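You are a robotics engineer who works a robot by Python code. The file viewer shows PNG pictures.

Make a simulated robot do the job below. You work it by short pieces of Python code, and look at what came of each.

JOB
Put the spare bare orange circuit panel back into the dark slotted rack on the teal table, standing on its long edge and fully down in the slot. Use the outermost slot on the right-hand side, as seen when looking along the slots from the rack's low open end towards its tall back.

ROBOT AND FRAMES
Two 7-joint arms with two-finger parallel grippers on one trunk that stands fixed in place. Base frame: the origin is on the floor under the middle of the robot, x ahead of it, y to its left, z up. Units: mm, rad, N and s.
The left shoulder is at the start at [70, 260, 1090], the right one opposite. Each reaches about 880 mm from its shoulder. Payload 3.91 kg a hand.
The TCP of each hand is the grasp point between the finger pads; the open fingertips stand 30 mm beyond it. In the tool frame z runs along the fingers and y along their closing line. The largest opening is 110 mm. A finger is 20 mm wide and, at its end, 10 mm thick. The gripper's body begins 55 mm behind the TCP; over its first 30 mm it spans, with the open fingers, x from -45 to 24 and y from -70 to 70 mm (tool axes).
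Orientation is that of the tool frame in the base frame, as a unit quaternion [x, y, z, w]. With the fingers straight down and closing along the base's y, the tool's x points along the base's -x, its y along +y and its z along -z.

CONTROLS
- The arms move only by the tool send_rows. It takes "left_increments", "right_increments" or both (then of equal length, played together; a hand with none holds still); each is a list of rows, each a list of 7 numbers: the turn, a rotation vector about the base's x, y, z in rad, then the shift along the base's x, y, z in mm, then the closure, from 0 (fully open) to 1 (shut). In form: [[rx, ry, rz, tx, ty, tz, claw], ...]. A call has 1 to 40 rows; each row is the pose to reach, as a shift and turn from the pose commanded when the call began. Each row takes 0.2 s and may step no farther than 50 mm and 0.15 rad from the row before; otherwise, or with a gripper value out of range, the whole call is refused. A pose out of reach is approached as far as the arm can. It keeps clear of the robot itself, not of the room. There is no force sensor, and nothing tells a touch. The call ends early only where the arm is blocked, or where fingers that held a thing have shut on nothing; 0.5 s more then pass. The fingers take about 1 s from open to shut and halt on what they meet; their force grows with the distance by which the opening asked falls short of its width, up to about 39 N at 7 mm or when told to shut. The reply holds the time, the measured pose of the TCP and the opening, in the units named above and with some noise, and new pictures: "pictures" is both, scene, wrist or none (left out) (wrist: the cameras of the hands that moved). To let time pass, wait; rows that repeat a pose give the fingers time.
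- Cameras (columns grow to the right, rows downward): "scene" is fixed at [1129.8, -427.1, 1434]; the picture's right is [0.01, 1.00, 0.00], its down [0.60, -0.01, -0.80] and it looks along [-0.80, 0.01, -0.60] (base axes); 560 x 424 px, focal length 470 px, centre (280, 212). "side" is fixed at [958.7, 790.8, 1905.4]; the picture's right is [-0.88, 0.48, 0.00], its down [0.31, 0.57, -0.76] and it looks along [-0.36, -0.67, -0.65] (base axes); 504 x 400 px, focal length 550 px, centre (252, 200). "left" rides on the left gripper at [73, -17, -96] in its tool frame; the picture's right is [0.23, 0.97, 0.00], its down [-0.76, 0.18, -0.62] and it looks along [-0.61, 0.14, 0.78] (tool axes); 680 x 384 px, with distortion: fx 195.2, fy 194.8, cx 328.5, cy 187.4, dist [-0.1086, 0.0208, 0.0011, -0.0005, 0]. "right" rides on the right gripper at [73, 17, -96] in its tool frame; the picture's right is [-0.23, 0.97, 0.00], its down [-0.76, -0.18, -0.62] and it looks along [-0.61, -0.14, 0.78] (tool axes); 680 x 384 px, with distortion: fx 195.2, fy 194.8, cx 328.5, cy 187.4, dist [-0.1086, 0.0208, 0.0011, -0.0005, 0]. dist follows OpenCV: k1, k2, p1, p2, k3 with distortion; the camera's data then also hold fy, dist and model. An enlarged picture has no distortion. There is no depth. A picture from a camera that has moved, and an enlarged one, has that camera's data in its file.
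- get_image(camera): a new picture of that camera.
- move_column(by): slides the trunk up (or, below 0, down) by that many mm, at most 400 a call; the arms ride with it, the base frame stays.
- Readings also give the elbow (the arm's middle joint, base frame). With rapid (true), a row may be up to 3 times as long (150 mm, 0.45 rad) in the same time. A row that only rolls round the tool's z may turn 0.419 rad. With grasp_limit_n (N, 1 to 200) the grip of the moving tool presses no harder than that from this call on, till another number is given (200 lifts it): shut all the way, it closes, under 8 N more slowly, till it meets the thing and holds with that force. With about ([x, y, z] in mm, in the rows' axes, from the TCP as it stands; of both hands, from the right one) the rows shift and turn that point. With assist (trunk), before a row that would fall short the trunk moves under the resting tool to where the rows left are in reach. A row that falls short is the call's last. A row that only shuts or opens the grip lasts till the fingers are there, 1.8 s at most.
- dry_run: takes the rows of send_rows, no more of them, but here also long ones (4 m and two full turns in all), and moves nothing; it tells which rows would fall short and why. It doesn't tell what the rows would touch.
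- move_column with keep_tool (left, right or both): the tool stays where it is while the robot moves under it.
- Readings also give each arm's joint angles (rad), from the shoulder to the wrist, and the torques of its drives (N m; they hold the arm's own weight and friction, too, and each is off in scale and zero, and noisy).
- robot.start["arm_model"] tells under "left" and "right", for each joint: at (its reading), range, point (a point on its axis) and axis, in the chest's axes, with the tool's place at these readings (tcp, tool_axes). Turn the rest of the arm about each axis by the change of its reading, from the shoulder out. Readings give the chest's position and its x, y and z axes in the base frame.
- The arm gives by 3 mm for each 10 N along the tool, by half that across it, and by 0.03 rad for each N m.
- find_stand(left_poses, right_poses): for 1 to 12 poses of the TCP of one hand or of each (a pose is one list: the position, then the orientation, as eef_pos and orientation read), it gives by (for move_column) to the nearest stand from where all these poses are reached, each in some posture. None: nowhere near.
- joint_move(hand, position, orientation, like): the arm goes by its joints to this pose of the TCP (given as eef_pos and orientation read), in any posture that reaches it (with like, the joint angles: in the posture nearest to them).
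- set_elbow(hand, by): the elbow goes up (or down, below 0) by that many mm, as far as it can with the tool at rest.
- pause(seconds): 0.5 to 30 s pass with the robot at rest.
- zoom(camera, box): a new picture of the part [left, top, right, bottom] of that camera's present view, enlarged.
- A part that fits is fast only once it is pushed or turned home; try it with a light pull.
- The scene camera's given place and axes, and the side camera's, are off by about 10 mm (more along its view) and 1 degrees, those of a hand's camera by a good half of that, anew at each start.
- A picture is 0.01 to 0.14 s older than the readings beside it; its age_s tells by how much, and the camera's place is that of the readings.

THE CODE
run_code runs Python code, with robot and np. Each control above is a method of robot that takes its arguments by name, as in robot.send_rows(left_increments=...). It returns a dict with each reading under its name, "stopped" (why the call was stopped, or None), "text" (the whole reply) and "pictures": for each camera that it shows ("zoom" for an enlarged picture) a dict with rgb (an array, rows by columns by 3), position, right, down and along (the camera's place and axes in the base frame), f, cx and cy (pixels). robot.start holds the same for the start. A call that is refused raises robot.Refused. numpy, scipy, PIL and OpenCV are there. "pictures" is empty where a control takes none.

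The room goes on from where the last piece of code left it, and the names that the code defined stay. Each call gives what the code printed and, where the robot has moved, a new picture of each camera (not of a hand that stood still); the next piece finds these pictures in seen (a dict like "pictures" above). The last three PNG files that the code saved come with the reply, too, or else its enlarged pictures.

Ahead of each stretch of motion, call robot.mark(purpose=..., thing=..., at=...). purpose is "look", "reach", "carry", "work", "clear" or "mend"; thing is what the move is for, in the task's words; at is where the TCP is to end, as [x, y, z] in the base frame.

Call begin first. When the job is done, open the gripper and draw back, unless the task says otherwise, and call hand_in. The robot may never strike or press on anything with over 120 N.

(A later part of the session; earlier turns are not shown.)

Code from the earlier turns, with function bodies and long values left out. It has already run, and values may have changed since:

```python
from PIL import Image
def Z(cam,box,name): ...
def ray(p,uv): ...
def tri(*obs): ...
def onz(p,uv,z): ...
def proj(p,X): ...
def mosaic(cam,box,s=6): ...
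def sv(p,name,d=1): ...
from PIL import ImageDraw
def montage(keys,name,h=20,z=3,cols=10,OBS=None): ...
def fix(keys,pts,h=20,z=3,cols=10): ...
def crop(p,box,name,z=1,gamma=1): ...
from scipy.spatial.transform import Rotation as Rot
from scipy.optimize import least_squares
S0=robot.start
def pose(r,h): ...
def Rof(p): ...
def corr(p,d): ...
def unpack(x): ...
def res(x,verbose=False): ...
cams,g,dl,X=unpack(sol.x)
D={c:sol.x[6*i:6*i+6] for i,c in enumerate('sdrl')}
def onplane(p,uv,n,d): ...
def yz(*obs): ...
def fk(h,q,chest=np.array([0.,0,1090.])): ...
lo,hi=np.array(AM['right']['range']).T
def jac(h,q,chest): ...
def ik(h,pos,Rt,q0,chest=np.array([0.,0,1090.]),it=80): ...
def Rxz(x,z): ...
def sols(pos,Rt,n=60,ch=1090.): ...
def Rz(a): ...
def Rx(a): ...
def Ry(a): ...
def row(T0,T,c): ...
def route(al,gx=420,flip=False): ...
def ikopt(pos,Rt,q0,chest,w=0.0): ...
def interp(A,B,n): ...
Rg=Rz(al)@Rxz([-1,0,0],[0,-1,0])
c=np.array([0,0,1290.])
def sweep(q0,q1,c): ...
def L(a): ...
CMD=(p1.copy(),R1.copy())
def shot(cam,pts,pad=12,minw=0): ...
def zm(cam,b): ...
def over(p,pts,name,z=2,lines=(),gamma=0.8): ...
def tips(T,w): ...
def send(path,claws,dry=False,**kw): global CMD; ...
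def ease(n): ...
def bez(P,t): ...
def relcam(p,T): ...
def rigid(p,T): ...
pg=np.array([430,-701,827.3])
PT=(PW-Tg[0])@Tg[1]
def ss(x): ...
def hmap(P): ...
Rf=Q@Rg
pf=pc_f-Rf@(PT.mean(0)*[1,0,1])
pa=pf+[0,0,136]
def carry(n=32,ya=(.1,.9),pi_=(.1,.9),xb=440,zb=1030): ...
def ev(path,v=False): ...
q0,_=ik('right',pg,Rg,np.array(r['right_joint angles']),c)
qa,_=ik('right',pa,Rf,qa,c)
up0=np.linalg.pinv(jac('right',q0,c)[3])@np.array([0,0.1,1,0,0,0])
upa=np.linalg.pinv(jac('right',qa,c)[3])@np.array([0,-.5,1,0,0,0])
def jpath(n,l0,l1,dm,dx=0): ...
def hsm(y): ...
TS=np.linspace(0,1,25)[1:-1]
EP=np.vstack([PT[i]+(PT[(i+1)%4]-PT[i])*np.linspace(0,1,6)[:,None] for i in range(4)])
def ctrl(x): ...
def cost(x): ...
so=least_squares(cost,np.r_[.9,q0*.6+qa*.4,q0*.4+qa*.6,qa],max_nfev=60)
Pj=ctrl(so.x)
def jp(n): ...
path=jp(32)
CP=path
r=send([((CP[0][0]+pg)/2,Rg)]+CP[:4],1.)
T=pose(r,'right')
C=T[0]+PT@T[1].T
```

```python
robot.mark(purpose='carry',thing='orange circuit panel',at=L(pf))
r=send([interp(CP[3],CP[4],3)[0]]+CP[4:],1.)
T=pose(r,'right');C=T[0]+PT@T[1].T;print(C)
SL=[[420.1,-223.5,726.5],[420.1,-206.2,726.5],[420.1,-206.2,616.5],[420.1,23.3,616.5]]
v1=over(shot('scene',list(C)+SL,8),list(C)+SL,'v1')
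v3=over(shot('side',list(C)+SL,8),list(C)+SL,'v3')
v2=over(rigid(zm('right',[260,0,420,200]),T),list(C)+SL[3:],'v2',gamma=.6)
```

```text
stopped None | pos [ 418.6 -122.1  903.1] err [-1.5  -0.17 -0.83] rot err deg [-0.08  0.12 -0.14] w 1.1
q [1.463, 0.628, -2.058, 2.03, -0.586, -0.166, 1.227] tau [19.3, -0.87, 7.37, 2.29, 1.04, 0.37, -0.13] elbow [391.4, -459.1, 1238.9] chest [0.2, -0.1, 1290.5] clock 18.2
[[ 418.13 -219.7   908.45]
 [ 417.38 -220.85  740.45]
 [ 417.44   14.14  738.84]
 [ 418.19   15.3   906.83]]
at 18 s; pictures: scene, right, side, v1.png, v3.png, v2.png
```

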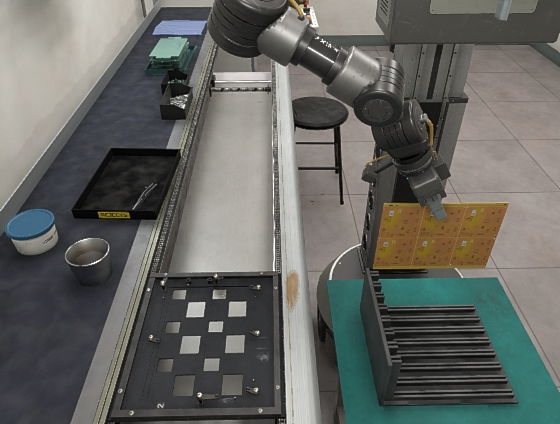

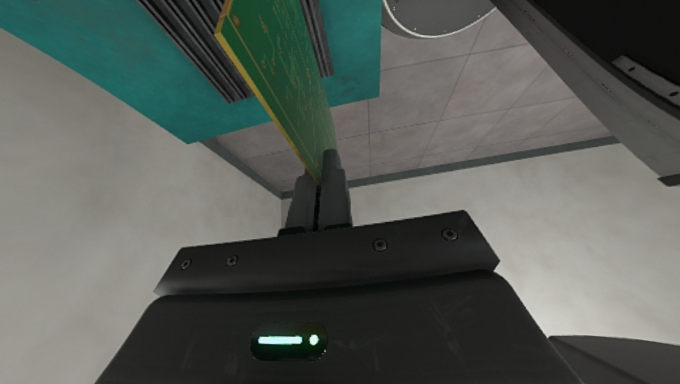

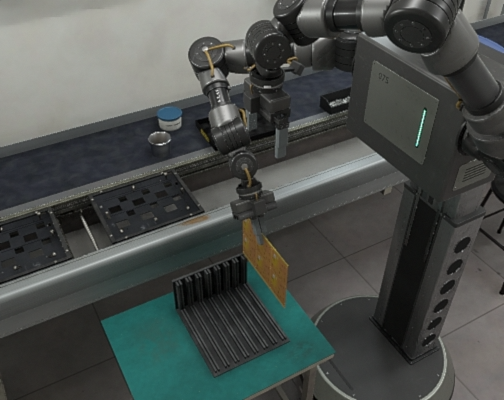

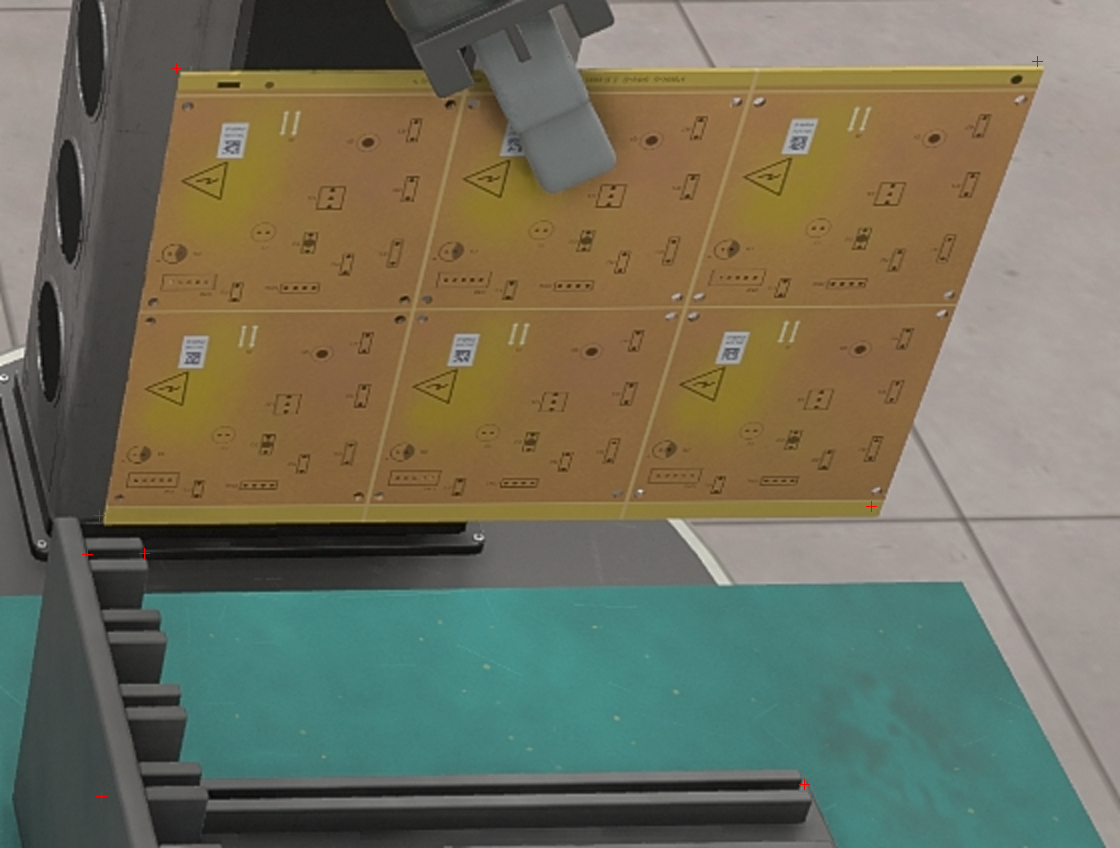

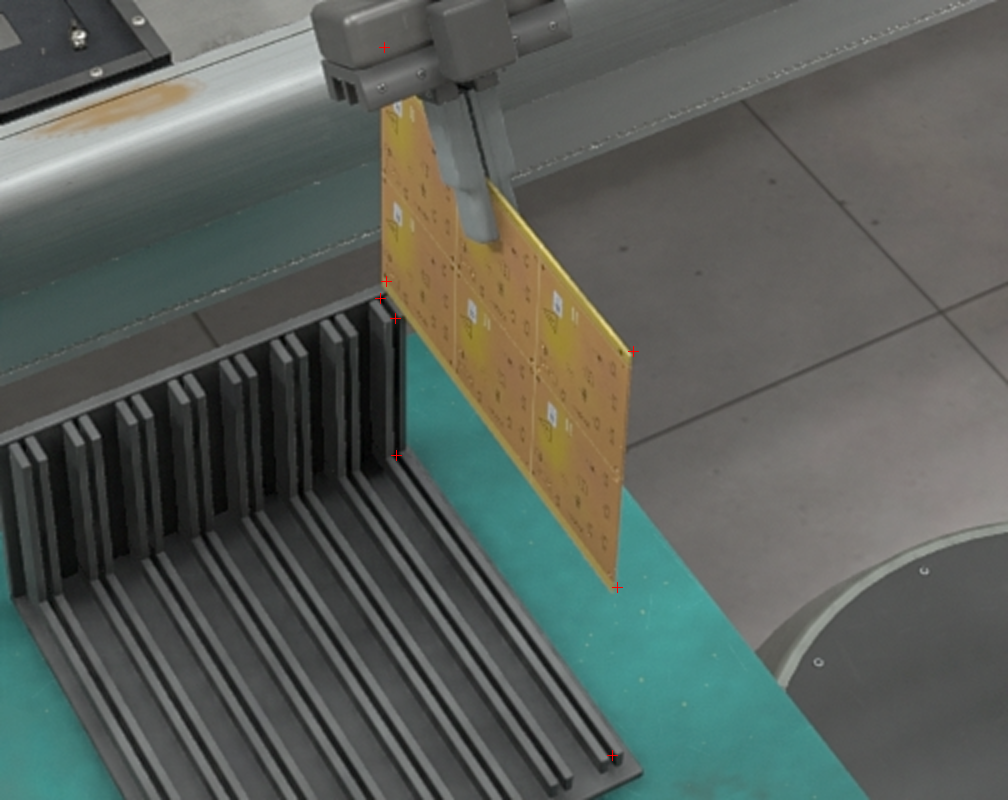

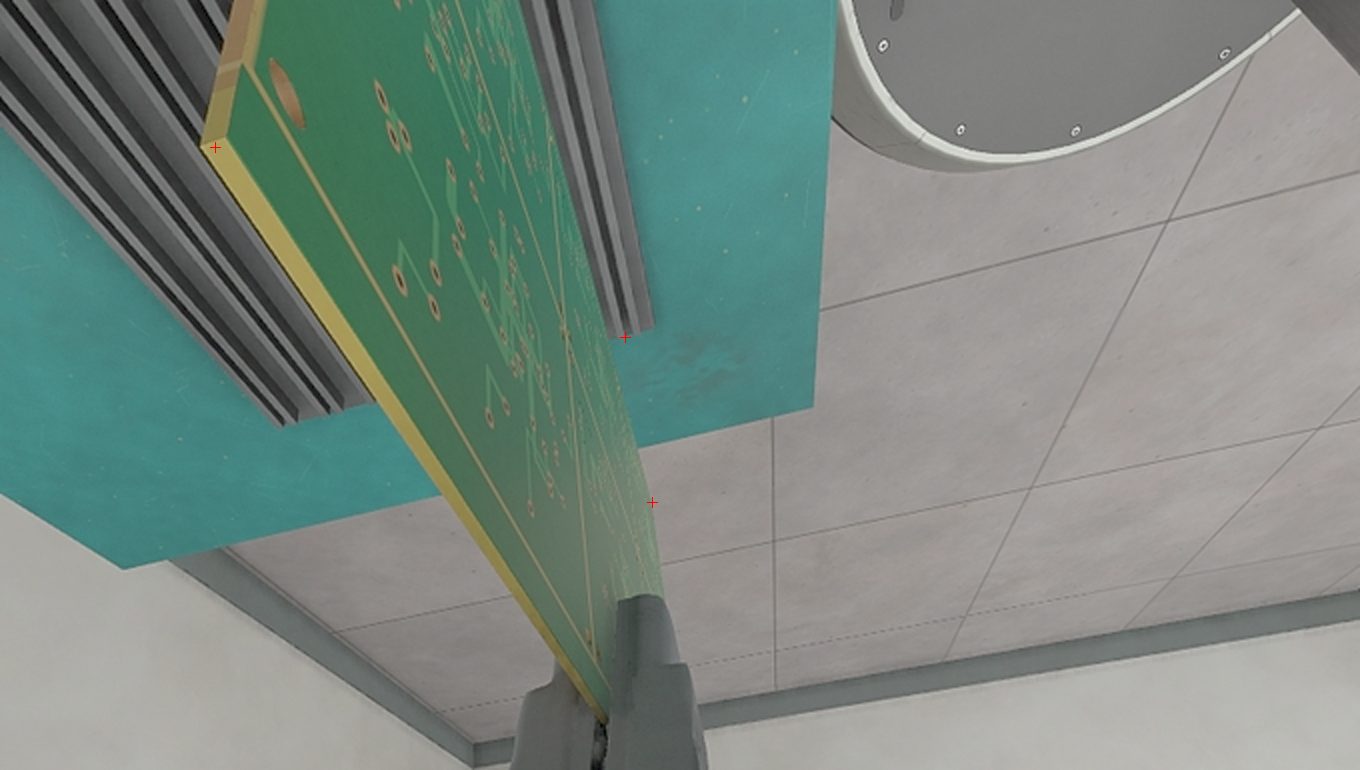

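```python
CN={'s':'scene','d':'side'}
def tiles(items,name,h=30,z=6,cols=4,gamma=.7):
    S=2*h*z;out=[];im=Image.new('RGB',(cols*S,int(np.ceil(len(items)/cols))*S))
    for i,(cn,P) in enumerate(items):
        p=corr(S0['pictures'][CN[cn]],D[cn]);u,v=proj(p,P);H,W=p['rgb'].shape[:2];w_,h_=int(W/12),int(H/12)
        u=int(np.clip(u,w_,W-w_));v=int(np.clip(v,h_,H-h_))
        q=zm(CN[cn],[u-w_,v-h_,u+w_,v+h_]);u,v=np.round(proj(q,P)).astype(int)
        t=crop(q,[u-h,v-h,u+h,v+h],None,z,gamma);I=Image.fromarray(t['rgb']);d=ImageDraw.Draw(I);a,b=proj(t,P)-.5
        d.line([a-5,b,a+5,b],fill='red');d.line([a,b-5,a,b+5],fill='red');d.rectangle([0,0,S,S],outline='white')
        im.paste(I,((i%cols)*S,(i//cols)*S));t['cx']+=(i%cols)*S-.5;t['cy']+=(i//cols)*S-.5;out.append(t)
    im.save(name+'.png');return out
U=[422.2,-206.2,726.5]
tl=tiles([(cn,P) for cn in 'sd' for P in [C[1]+[2,0,0],C[2]+[2,0,0],C[3]+[2,0,0],U]]+[('s',C[0]+[2,0,0]),('s',[422.4,23.3,616]),('d',[422.4,23.3,616])],'t1')
lz=zm('left',[250,20,370,130]);_=over(lz,[],'lz')
```

```text
at 18 s; pictures: t1.png, lz.png
```

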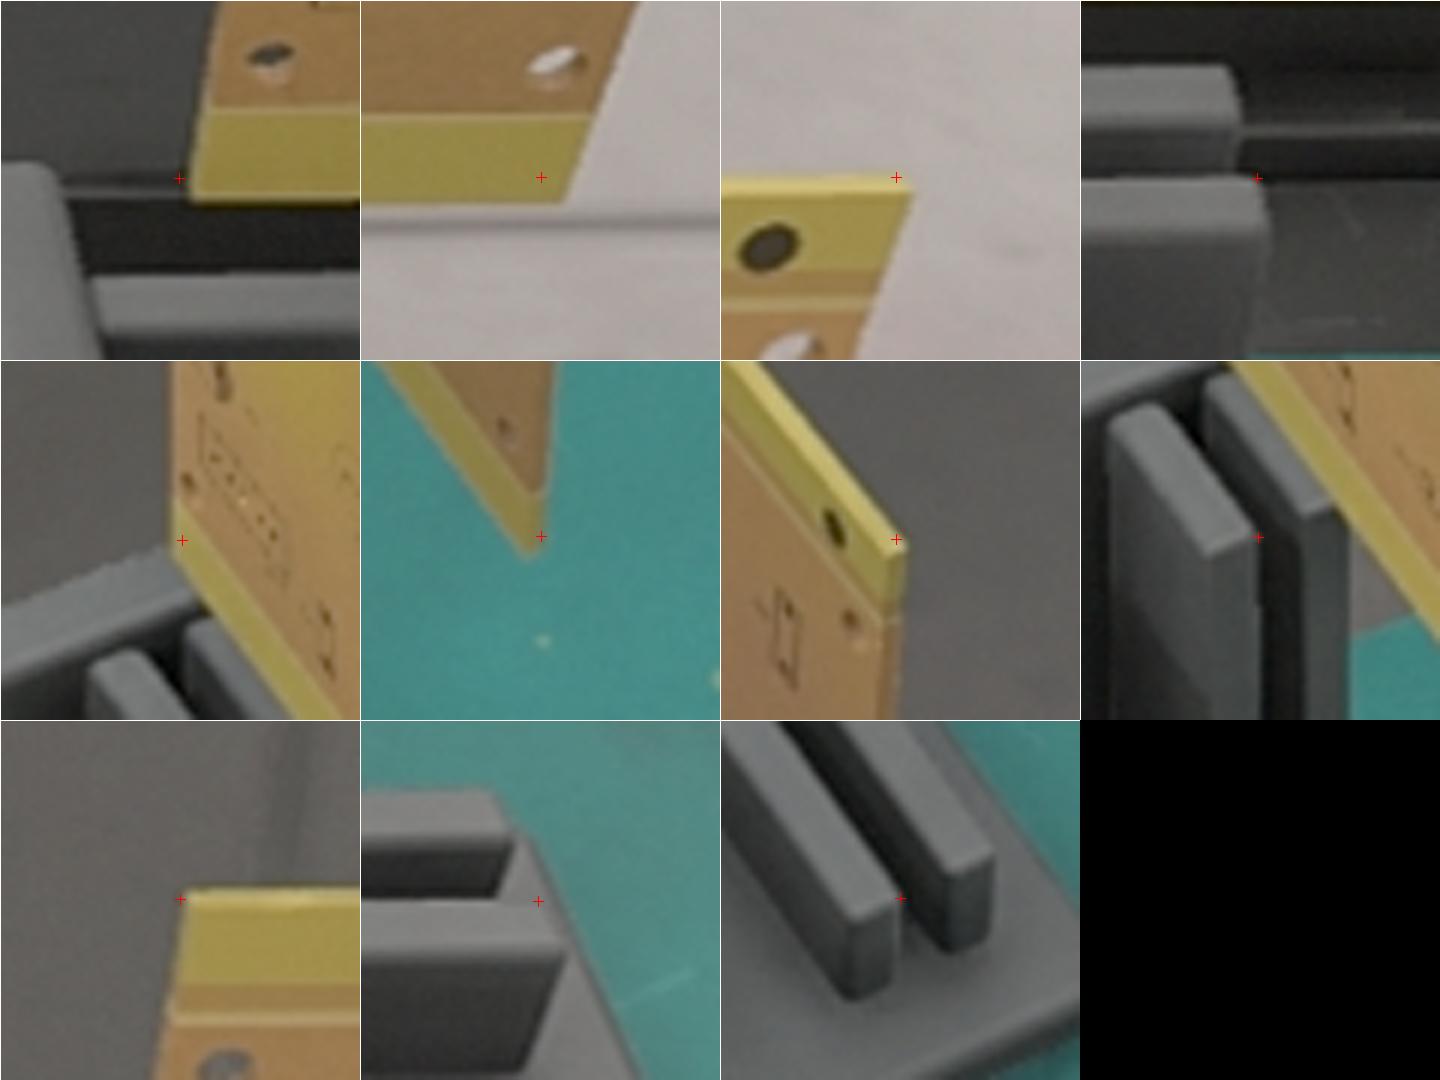

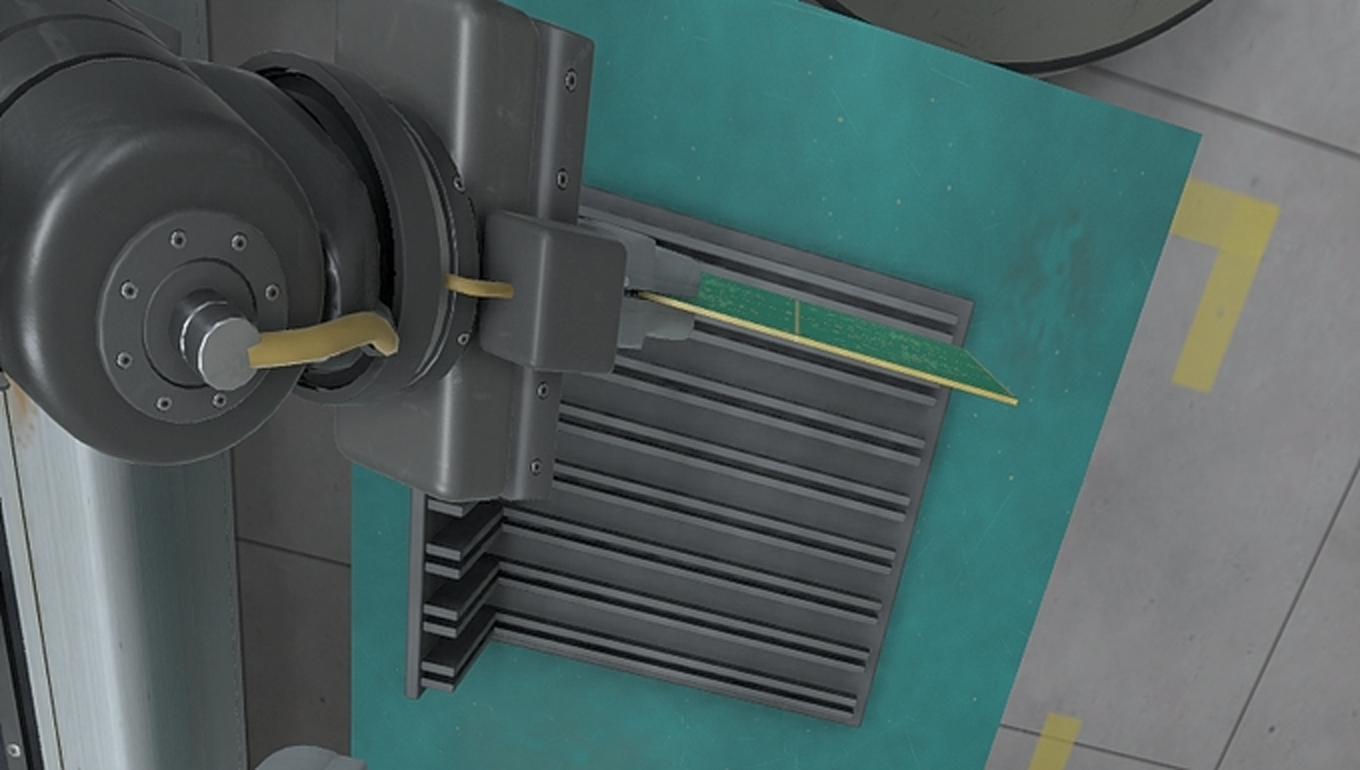

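```python
Bm=tri((tl[0],(189,203)),(tl[4],(173,554)));Cm=tri((tl[1],(563,203)),(tl[5],(528,560)));Dm=tri((tl[2],(916,193)),(tl[6],(892,554)))
print(Bm,Cm,Dm,np.linalg.norm(Bm[0]-Cm[0]),np.linalg.norm(Dm[0]-Cm[0]))
print('upright near inner',tri((tl[3],(1259,176)),(tl[7],(1256,533))),'far inner',tri((tl[3],(1242,122)),(tl[7],(1304,517))))
print('rail near inner',tri((tl[9],(541,899)),(tl[10],(901,898))),'far inner',tri((tl[9],(516,838)),(tl[10],(947,876))))
print('A',onplane(tl[8],(187,907),[1,0,0],420.5))
```

```text
(array([ 420.52, -220.45,  739.72]), array([0.06, 0.06])) (array([421.09,  15.02, 738.22]), array([0.12, 0.12])) (array([421.05,  16.03, 906.49]), array([0.02, 0.02])) 235.47484412926607 168.270394748759
upright near inner (array([ 422.44, -206.27,  727.01]), array([0.08, 0.08])) far inner (array([ 417.86, -206.31,  726.69]), array([0.03, 0.03]))
rail near inner (array([422.44,  23.43, 616.25]), array([0.04, 0.04])) far inner (array([418.08,  23.44, 616.54]), array([0.29, 0.29]))
A [ 420.5  -219.42  908.21]
at 18 s; pictures: none, as the robot has not moved
```

```python
Rn=Rz(np.radians(.1))@Rx(np.radians(.36))@CMD[1];pn=CMD[0]+[.2,-1.2,-9.5]
robot.mark(purpose='carry',thing='orange circuit panel',at=L([pn[0],pn[1],769.3]))
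r=send(interp(CMD,(pn,Rn),3),1.)
T=pose(r,'right');C=T[0]+PT@T[1].T;print(C)
def look(z,name='t1'):
    return tiles([(cn,np.array(P)) for cn in 'sd' for P in [[420.95,-220.6,z],[421.05,14.7,z],[421.05,14.7,z+168.2],[420.95,-220.6,z+168.2] if cn=='s' else [420.95,-220.6,max(z+60,735)]]],name)
tl=look(729.6)
```

```text
stopped None | pos [ 419.6 -123.1  894.3] err [-0.7   0.03 -0.13] rot err deg [ 0.07 -0.04 -0.28] w 1.1
q [1.438, 0.634, -2.059, 2.012, -0.569, -0.164, 1.196] tau [19.34, -0.56, 7.28, 2.94, 1.2, 0.18, -0.17] elbow [385.2, -461.0, 1234.8] chest [0.3, -0.1, 1290.5] clock 19.1
[[ 419.05 -220.74  898.77]
 [ 418.76 -220.39  730.77]
 [ 418.99   14.61  731.26]
 [ 419.28   14.26  899.26]]
at 19 s; pictures: scene, right, side, t1.png
```

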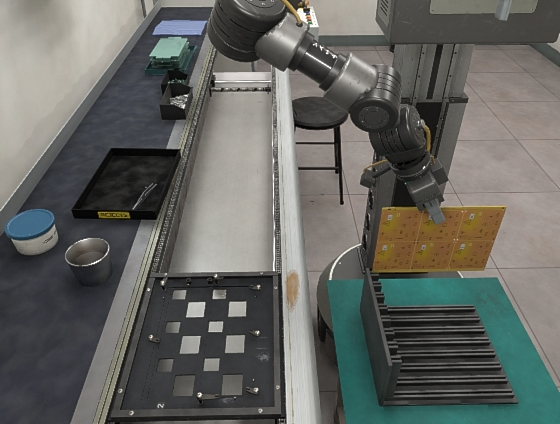

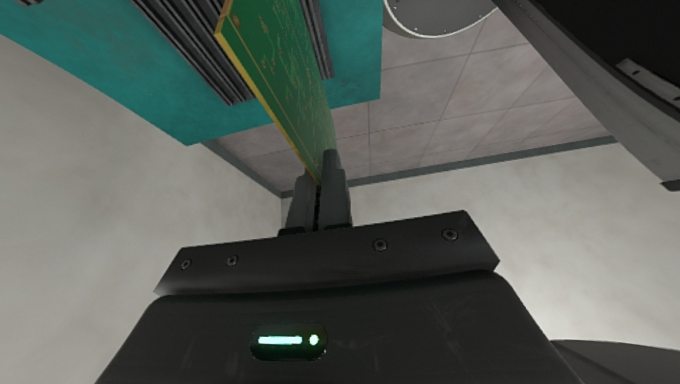

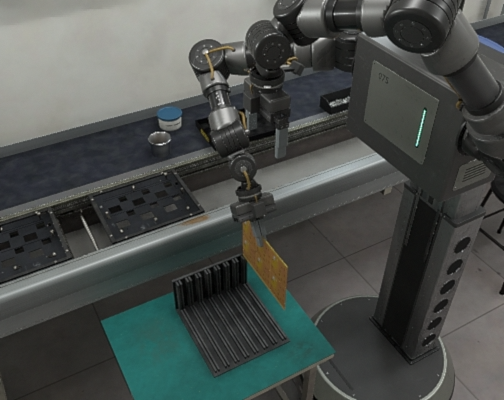

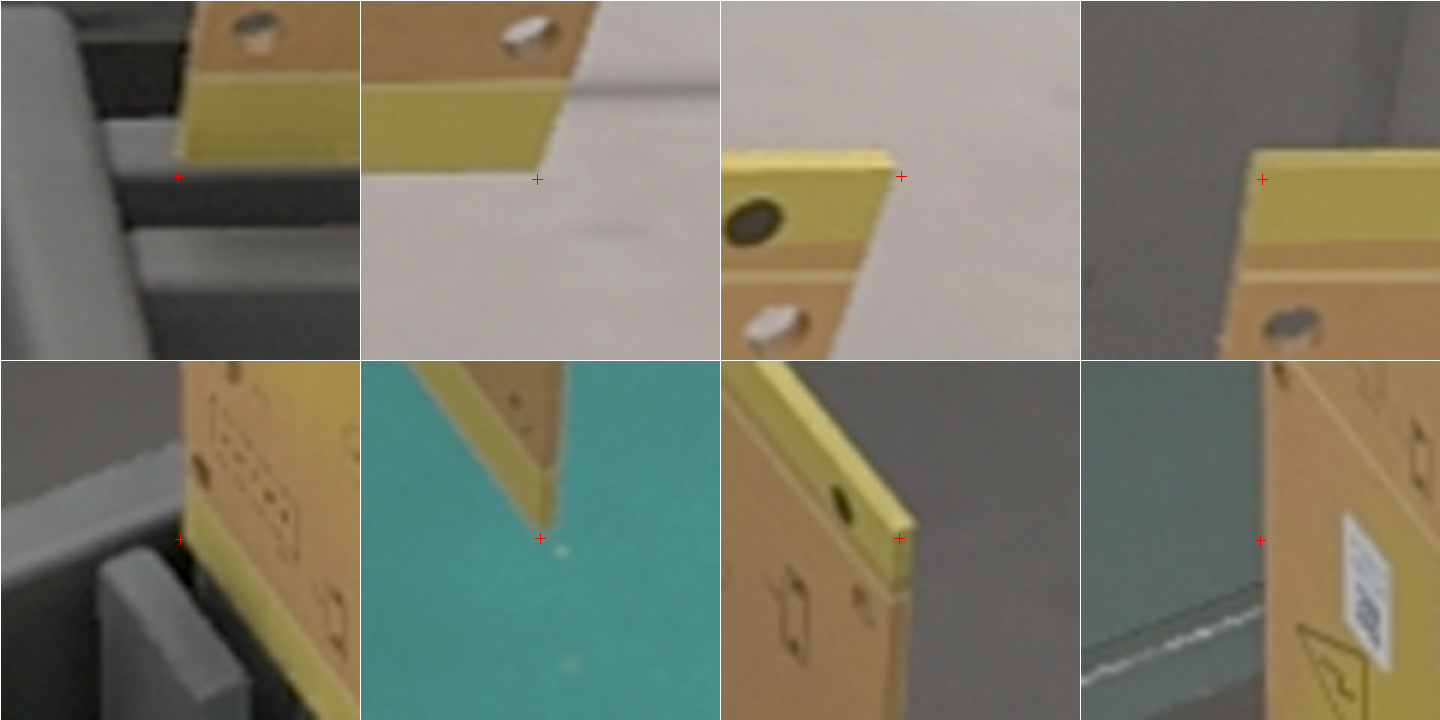

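```python
print(tri((tl[0],(174,169)),(tl[4],(183,537))),tri((tl[1],(536,172)),(tl[5],(540,535))),tri((tl[2],(897,168)),(tl[6],(901,532))))
p0,R0=CMD[0].copy(),CMD[1].copy()
robot.mark(purpose='carry',thing='orange circuit panel',at=L([p0[0],p0[1],769]))
r=send([(p0+np.array([.1,0,-110])*t,R0) for t in ease(16)],1.)
T=pose(r,'right');C=T[0]+PT@T[1].T;print(C)
tl=look(620.2)
v2=over(rigid(zm('right',[260,0,420,200]),T),list(C)+SL[3:],'v2',gamma=.6)
v3=over(shot('side',SL,8),[],'v3')
```

```text
(array([ 420.53, -220.77,  729.66]), array([0.12, 0.12])) (array([420.96,  14.57, 729.98]), array([0.08, 0.08])) (array([420.83,  14.48, 898.15]), array([0.03, 0.03]))
stopped None | pos [ 420.6 -123.1  784.8] err [0.2  0.03 0.37] rot err deg [-0.03  0.02 -0.18] w 1.1
q [1.21, 0.564, -2.096, 1.744, -0.417, -0.147, 0.984] tau [18.86, 0.39, 6.85, 3.48, 1.03, 0.38, -0.17] elbow [376.5, -439.2, 1156.4] chest [0.9, -0.4, 1290.5] clock 22.6
[[ 420.22 -220.73  789.44]
 [ 419.77 -220.68  621.44]
 [ 419.59   14.32  621.52]
 [ 420.05   14.27  789.52]]
at 23 s; pictures: scene, right, side, t1.png, v2.png, v3.png
```

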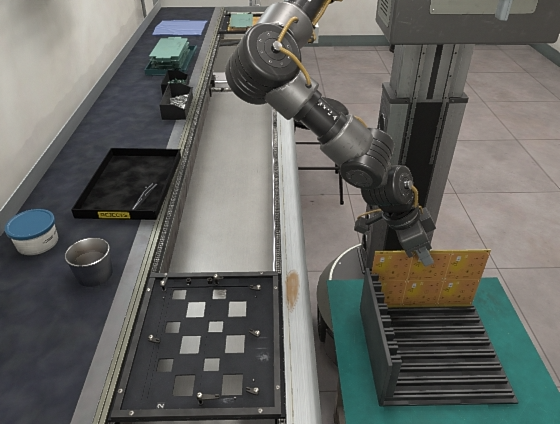

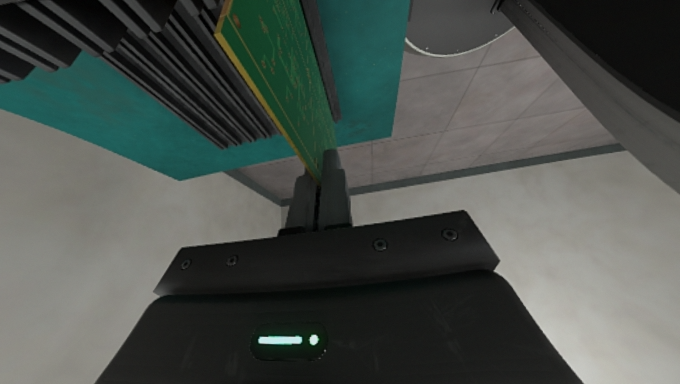

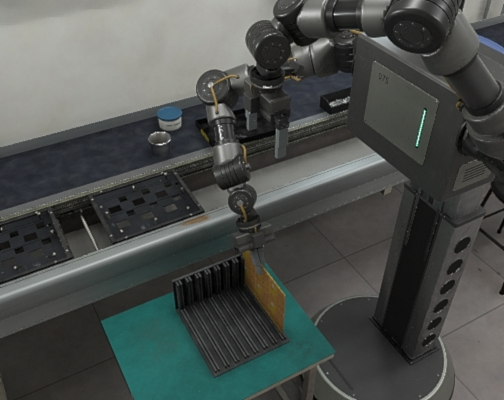

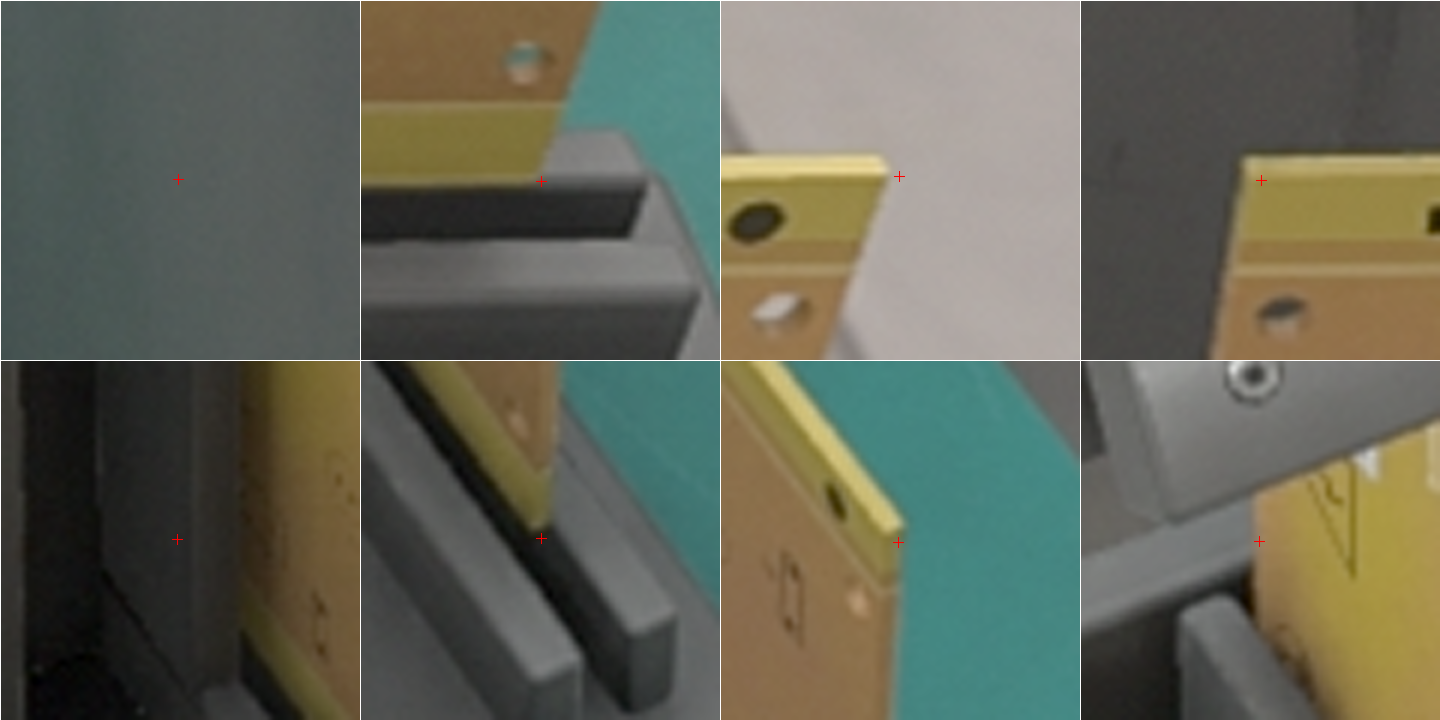

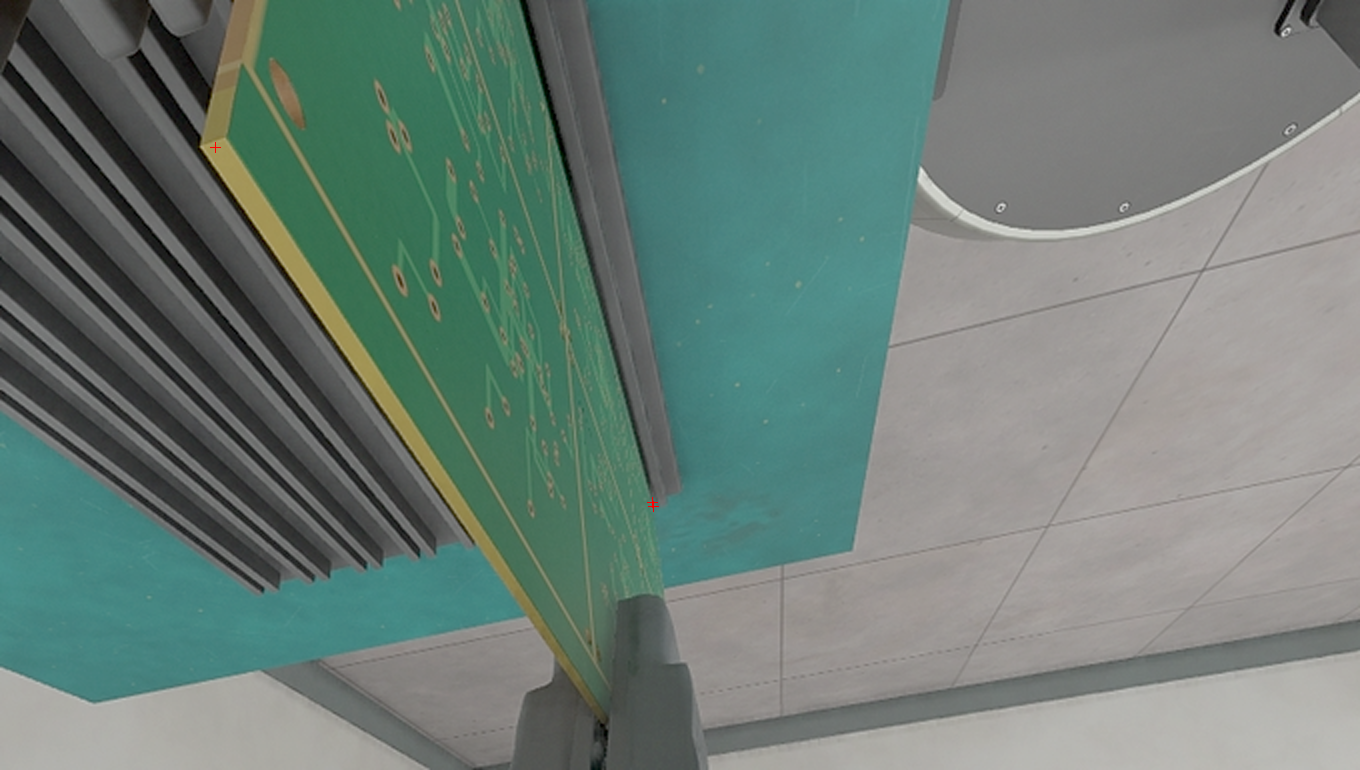

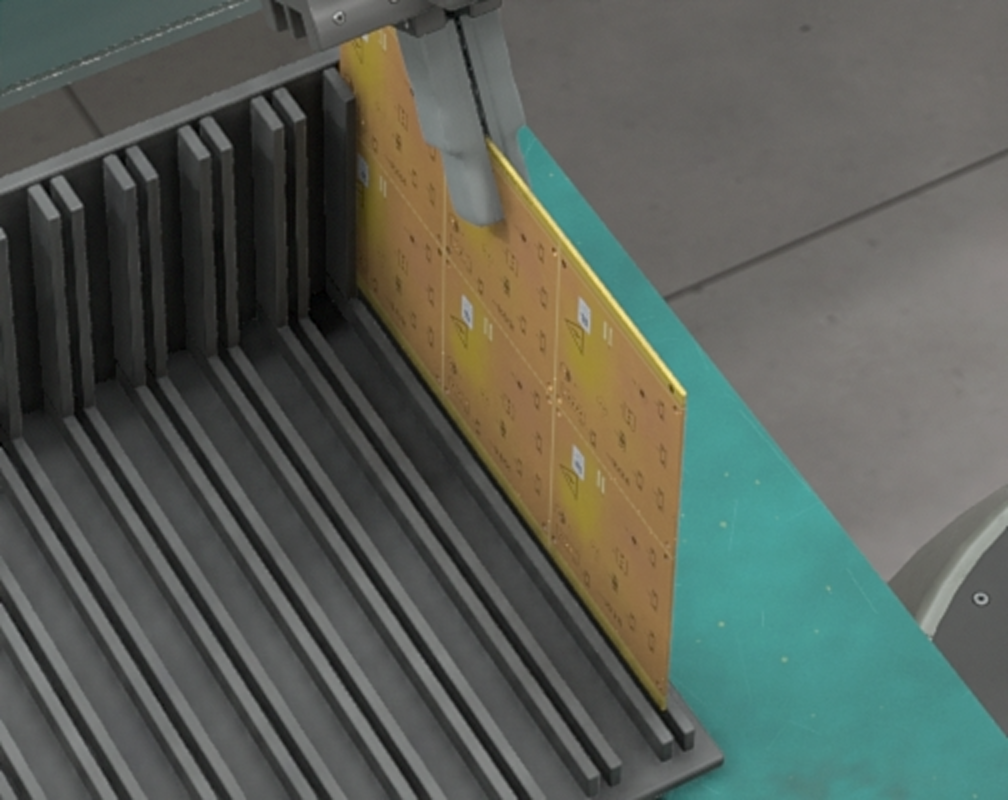

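```python
print(tri((tl[1],(537,184)),(tl[5],(534,532))),tri((tl[2],(890,175)),(tl[6],(891,534))))
p0,R0=CMD[0].copy(),CMD[1].copy();dp=np.array([-.3,0,-16.9])
robot.mark(purpose='carry',thing='orange circuit panel',at=L(p0+dp))
r=send([(p0+dp*t,R0) for t in ease(7)],1.)
T=pose(r,'right');C=T[0]+PT@T[1].T;print(C)
tl=look(604.4)
v2=over(rigid(zm('right',[260,0,420,200]),T),list(C)+SL[3:],'v2',gamma=.6)
v3=over(shot('side',SL,8),[X['rA'],X['rB']],'v3')
```

```text
(array([421.47,  14.15, 620.55]), array([0.04, 0.04])) (array([421.23,  14.01, 788.7 ]), array([0.01, 0.01]))
stopped None | pos [ 420.  -123.9  769. ] err [-0.1  -0.77  1.47] rot err deg [-0.11 -0.06 -0.2 ] w 1.1
q [1.19, 0.543, -2.122, 1.696, -0.38, -0.133, 0.969] tau [15.79, 0.0, 5.18, 1.64, 0.51, -0.01, -0.13] elbow [378.2, -432.9, 1148.7] chest [1.0, -0.8, 1290.0] clock 24.3
[[ 419.58 -221.53  773.78]
 [ 419.35 -221.7   605.78]
 [ 419.26   13.3   605.53]
 [ 419.49   13.47  773.53]]
at 24 s; pictures: scene, right, side, t1.png, v2.png, v3.png
```

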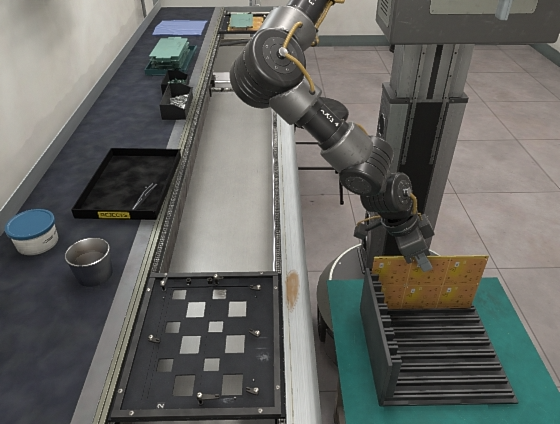

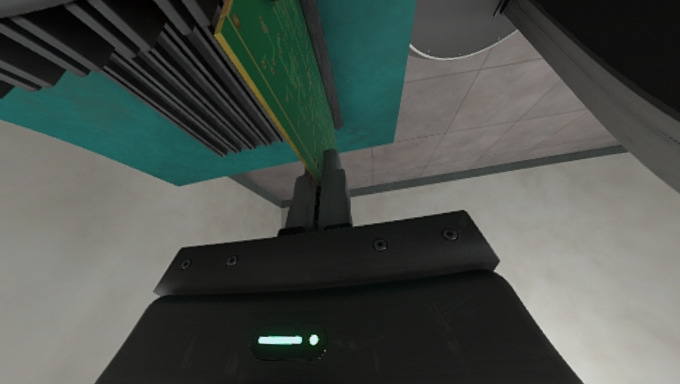

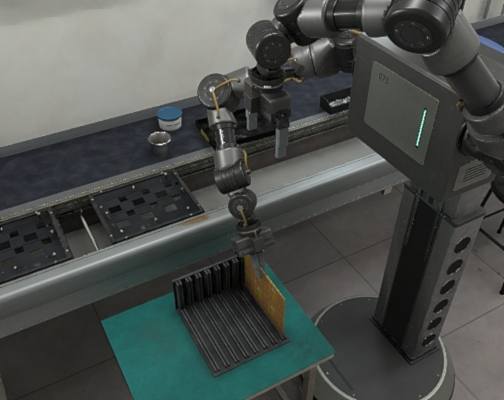

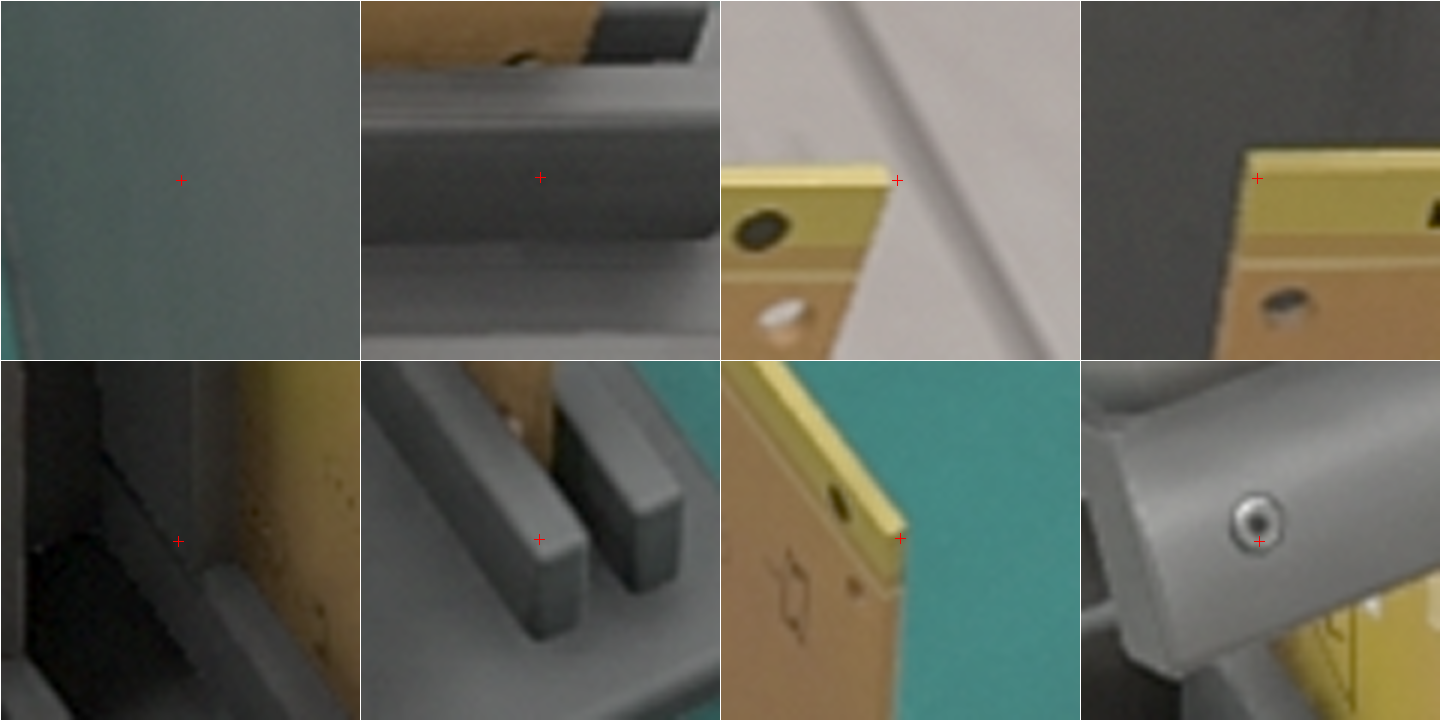

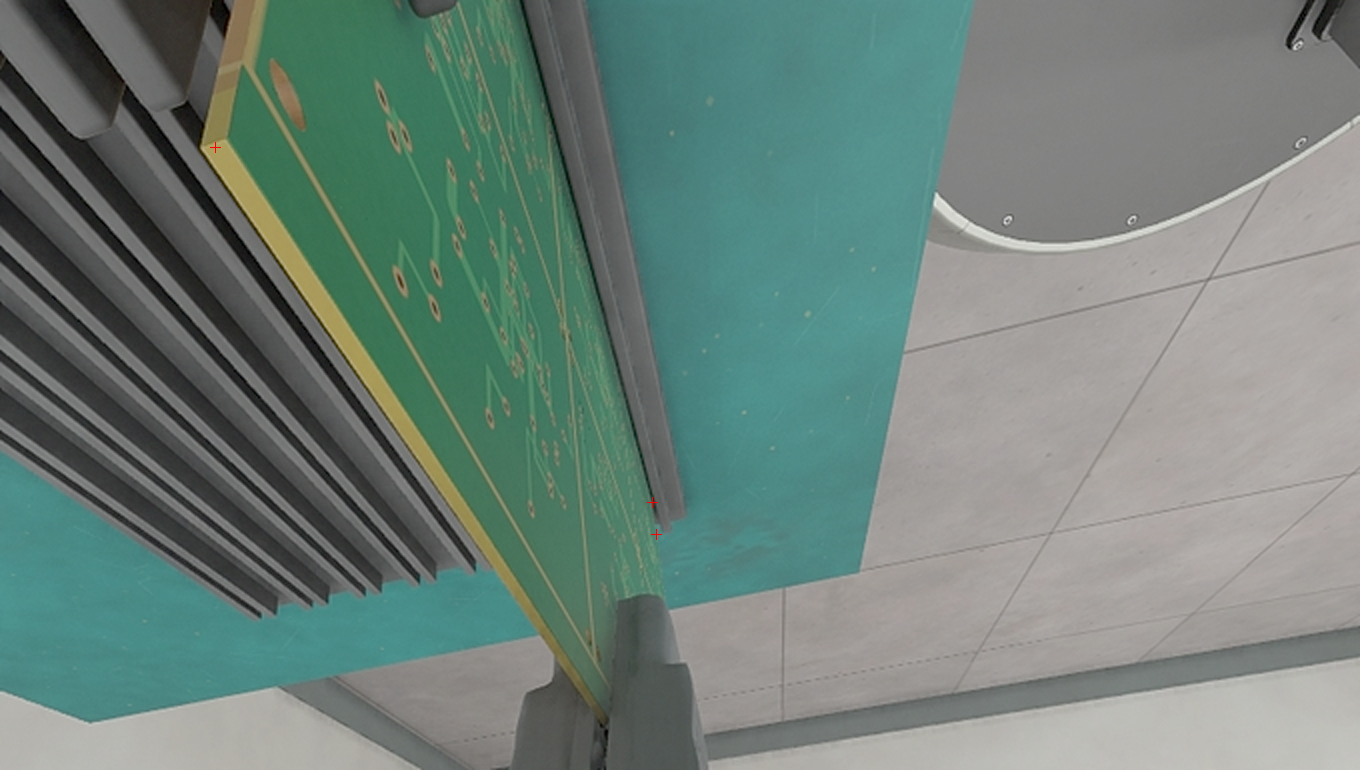

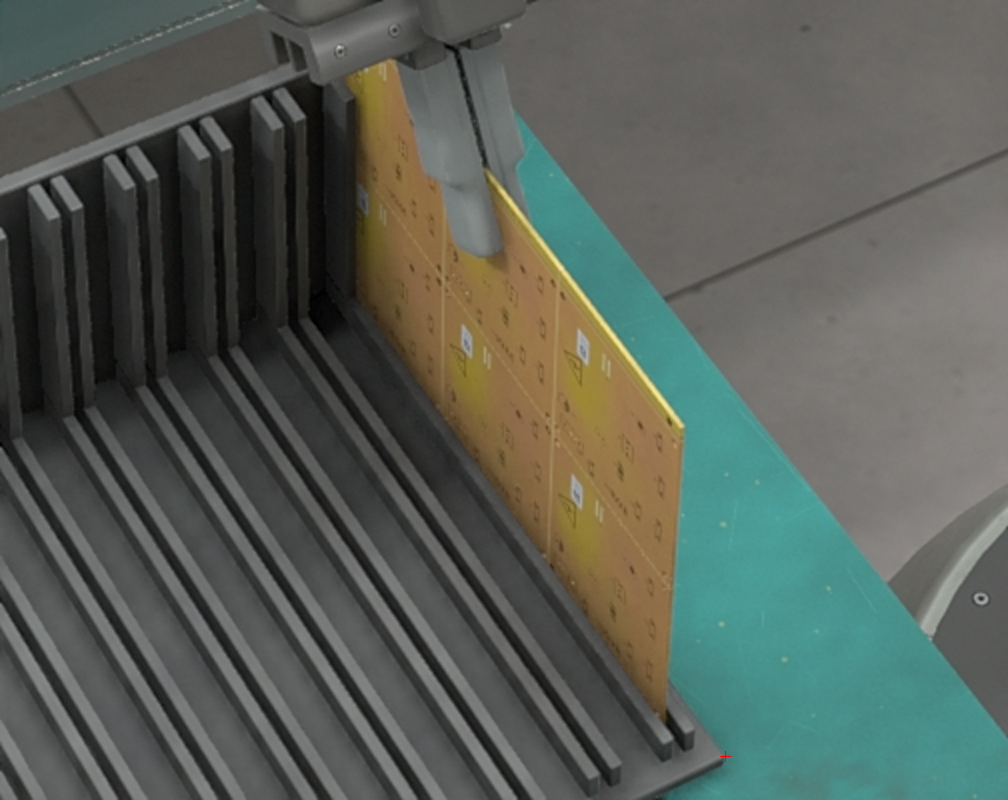

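```python
p0,R0=CMD[0].copy(),CMD[1].copy();dp=-R0[:,2]*130
robot.mark(purpose='clear',thing='orange circuit panel',at=L(p0+dp))
ts=ease(8)
r=send([(p0,R0)]+[(p0+dp*t,R0) for t in ts],[.7]+list(np.clip(np.linspace(.55,-.4,8),0,1)))
tl=look(604.4)
v1=over(shot('scene',SL+[X['rB'],[420,15,800]],14),[X[k] for k in('rA','rB','rC','rD')],'v1')
v3=over(shot('side',SL+[X['rB'],X['rD'],[420,-220,800]],8),[X[k] for k in('rA','rB','rC','rD')],'v3')
```

```text
stopped None | pos [ 420.3 -189.5  881.3] err [ 0.09 -0.66  1.6 ] rot err deg [-0.03 -0.14 -0.22] w 108.6
q [1.435, 0.791, -2.107, 1.99, -0.538, -0.08, 1.03] tau [17.7, 0.33, 6.47, 2.33, 0.99, 0.44, -0.13] elbow [348.0, -509.5, 1235.9] chest [-0.4, -0.2, 1289.0] clock 27.0
at 27 s; pictures: scene, right, side, t1.png, v1.png, v3.png
```

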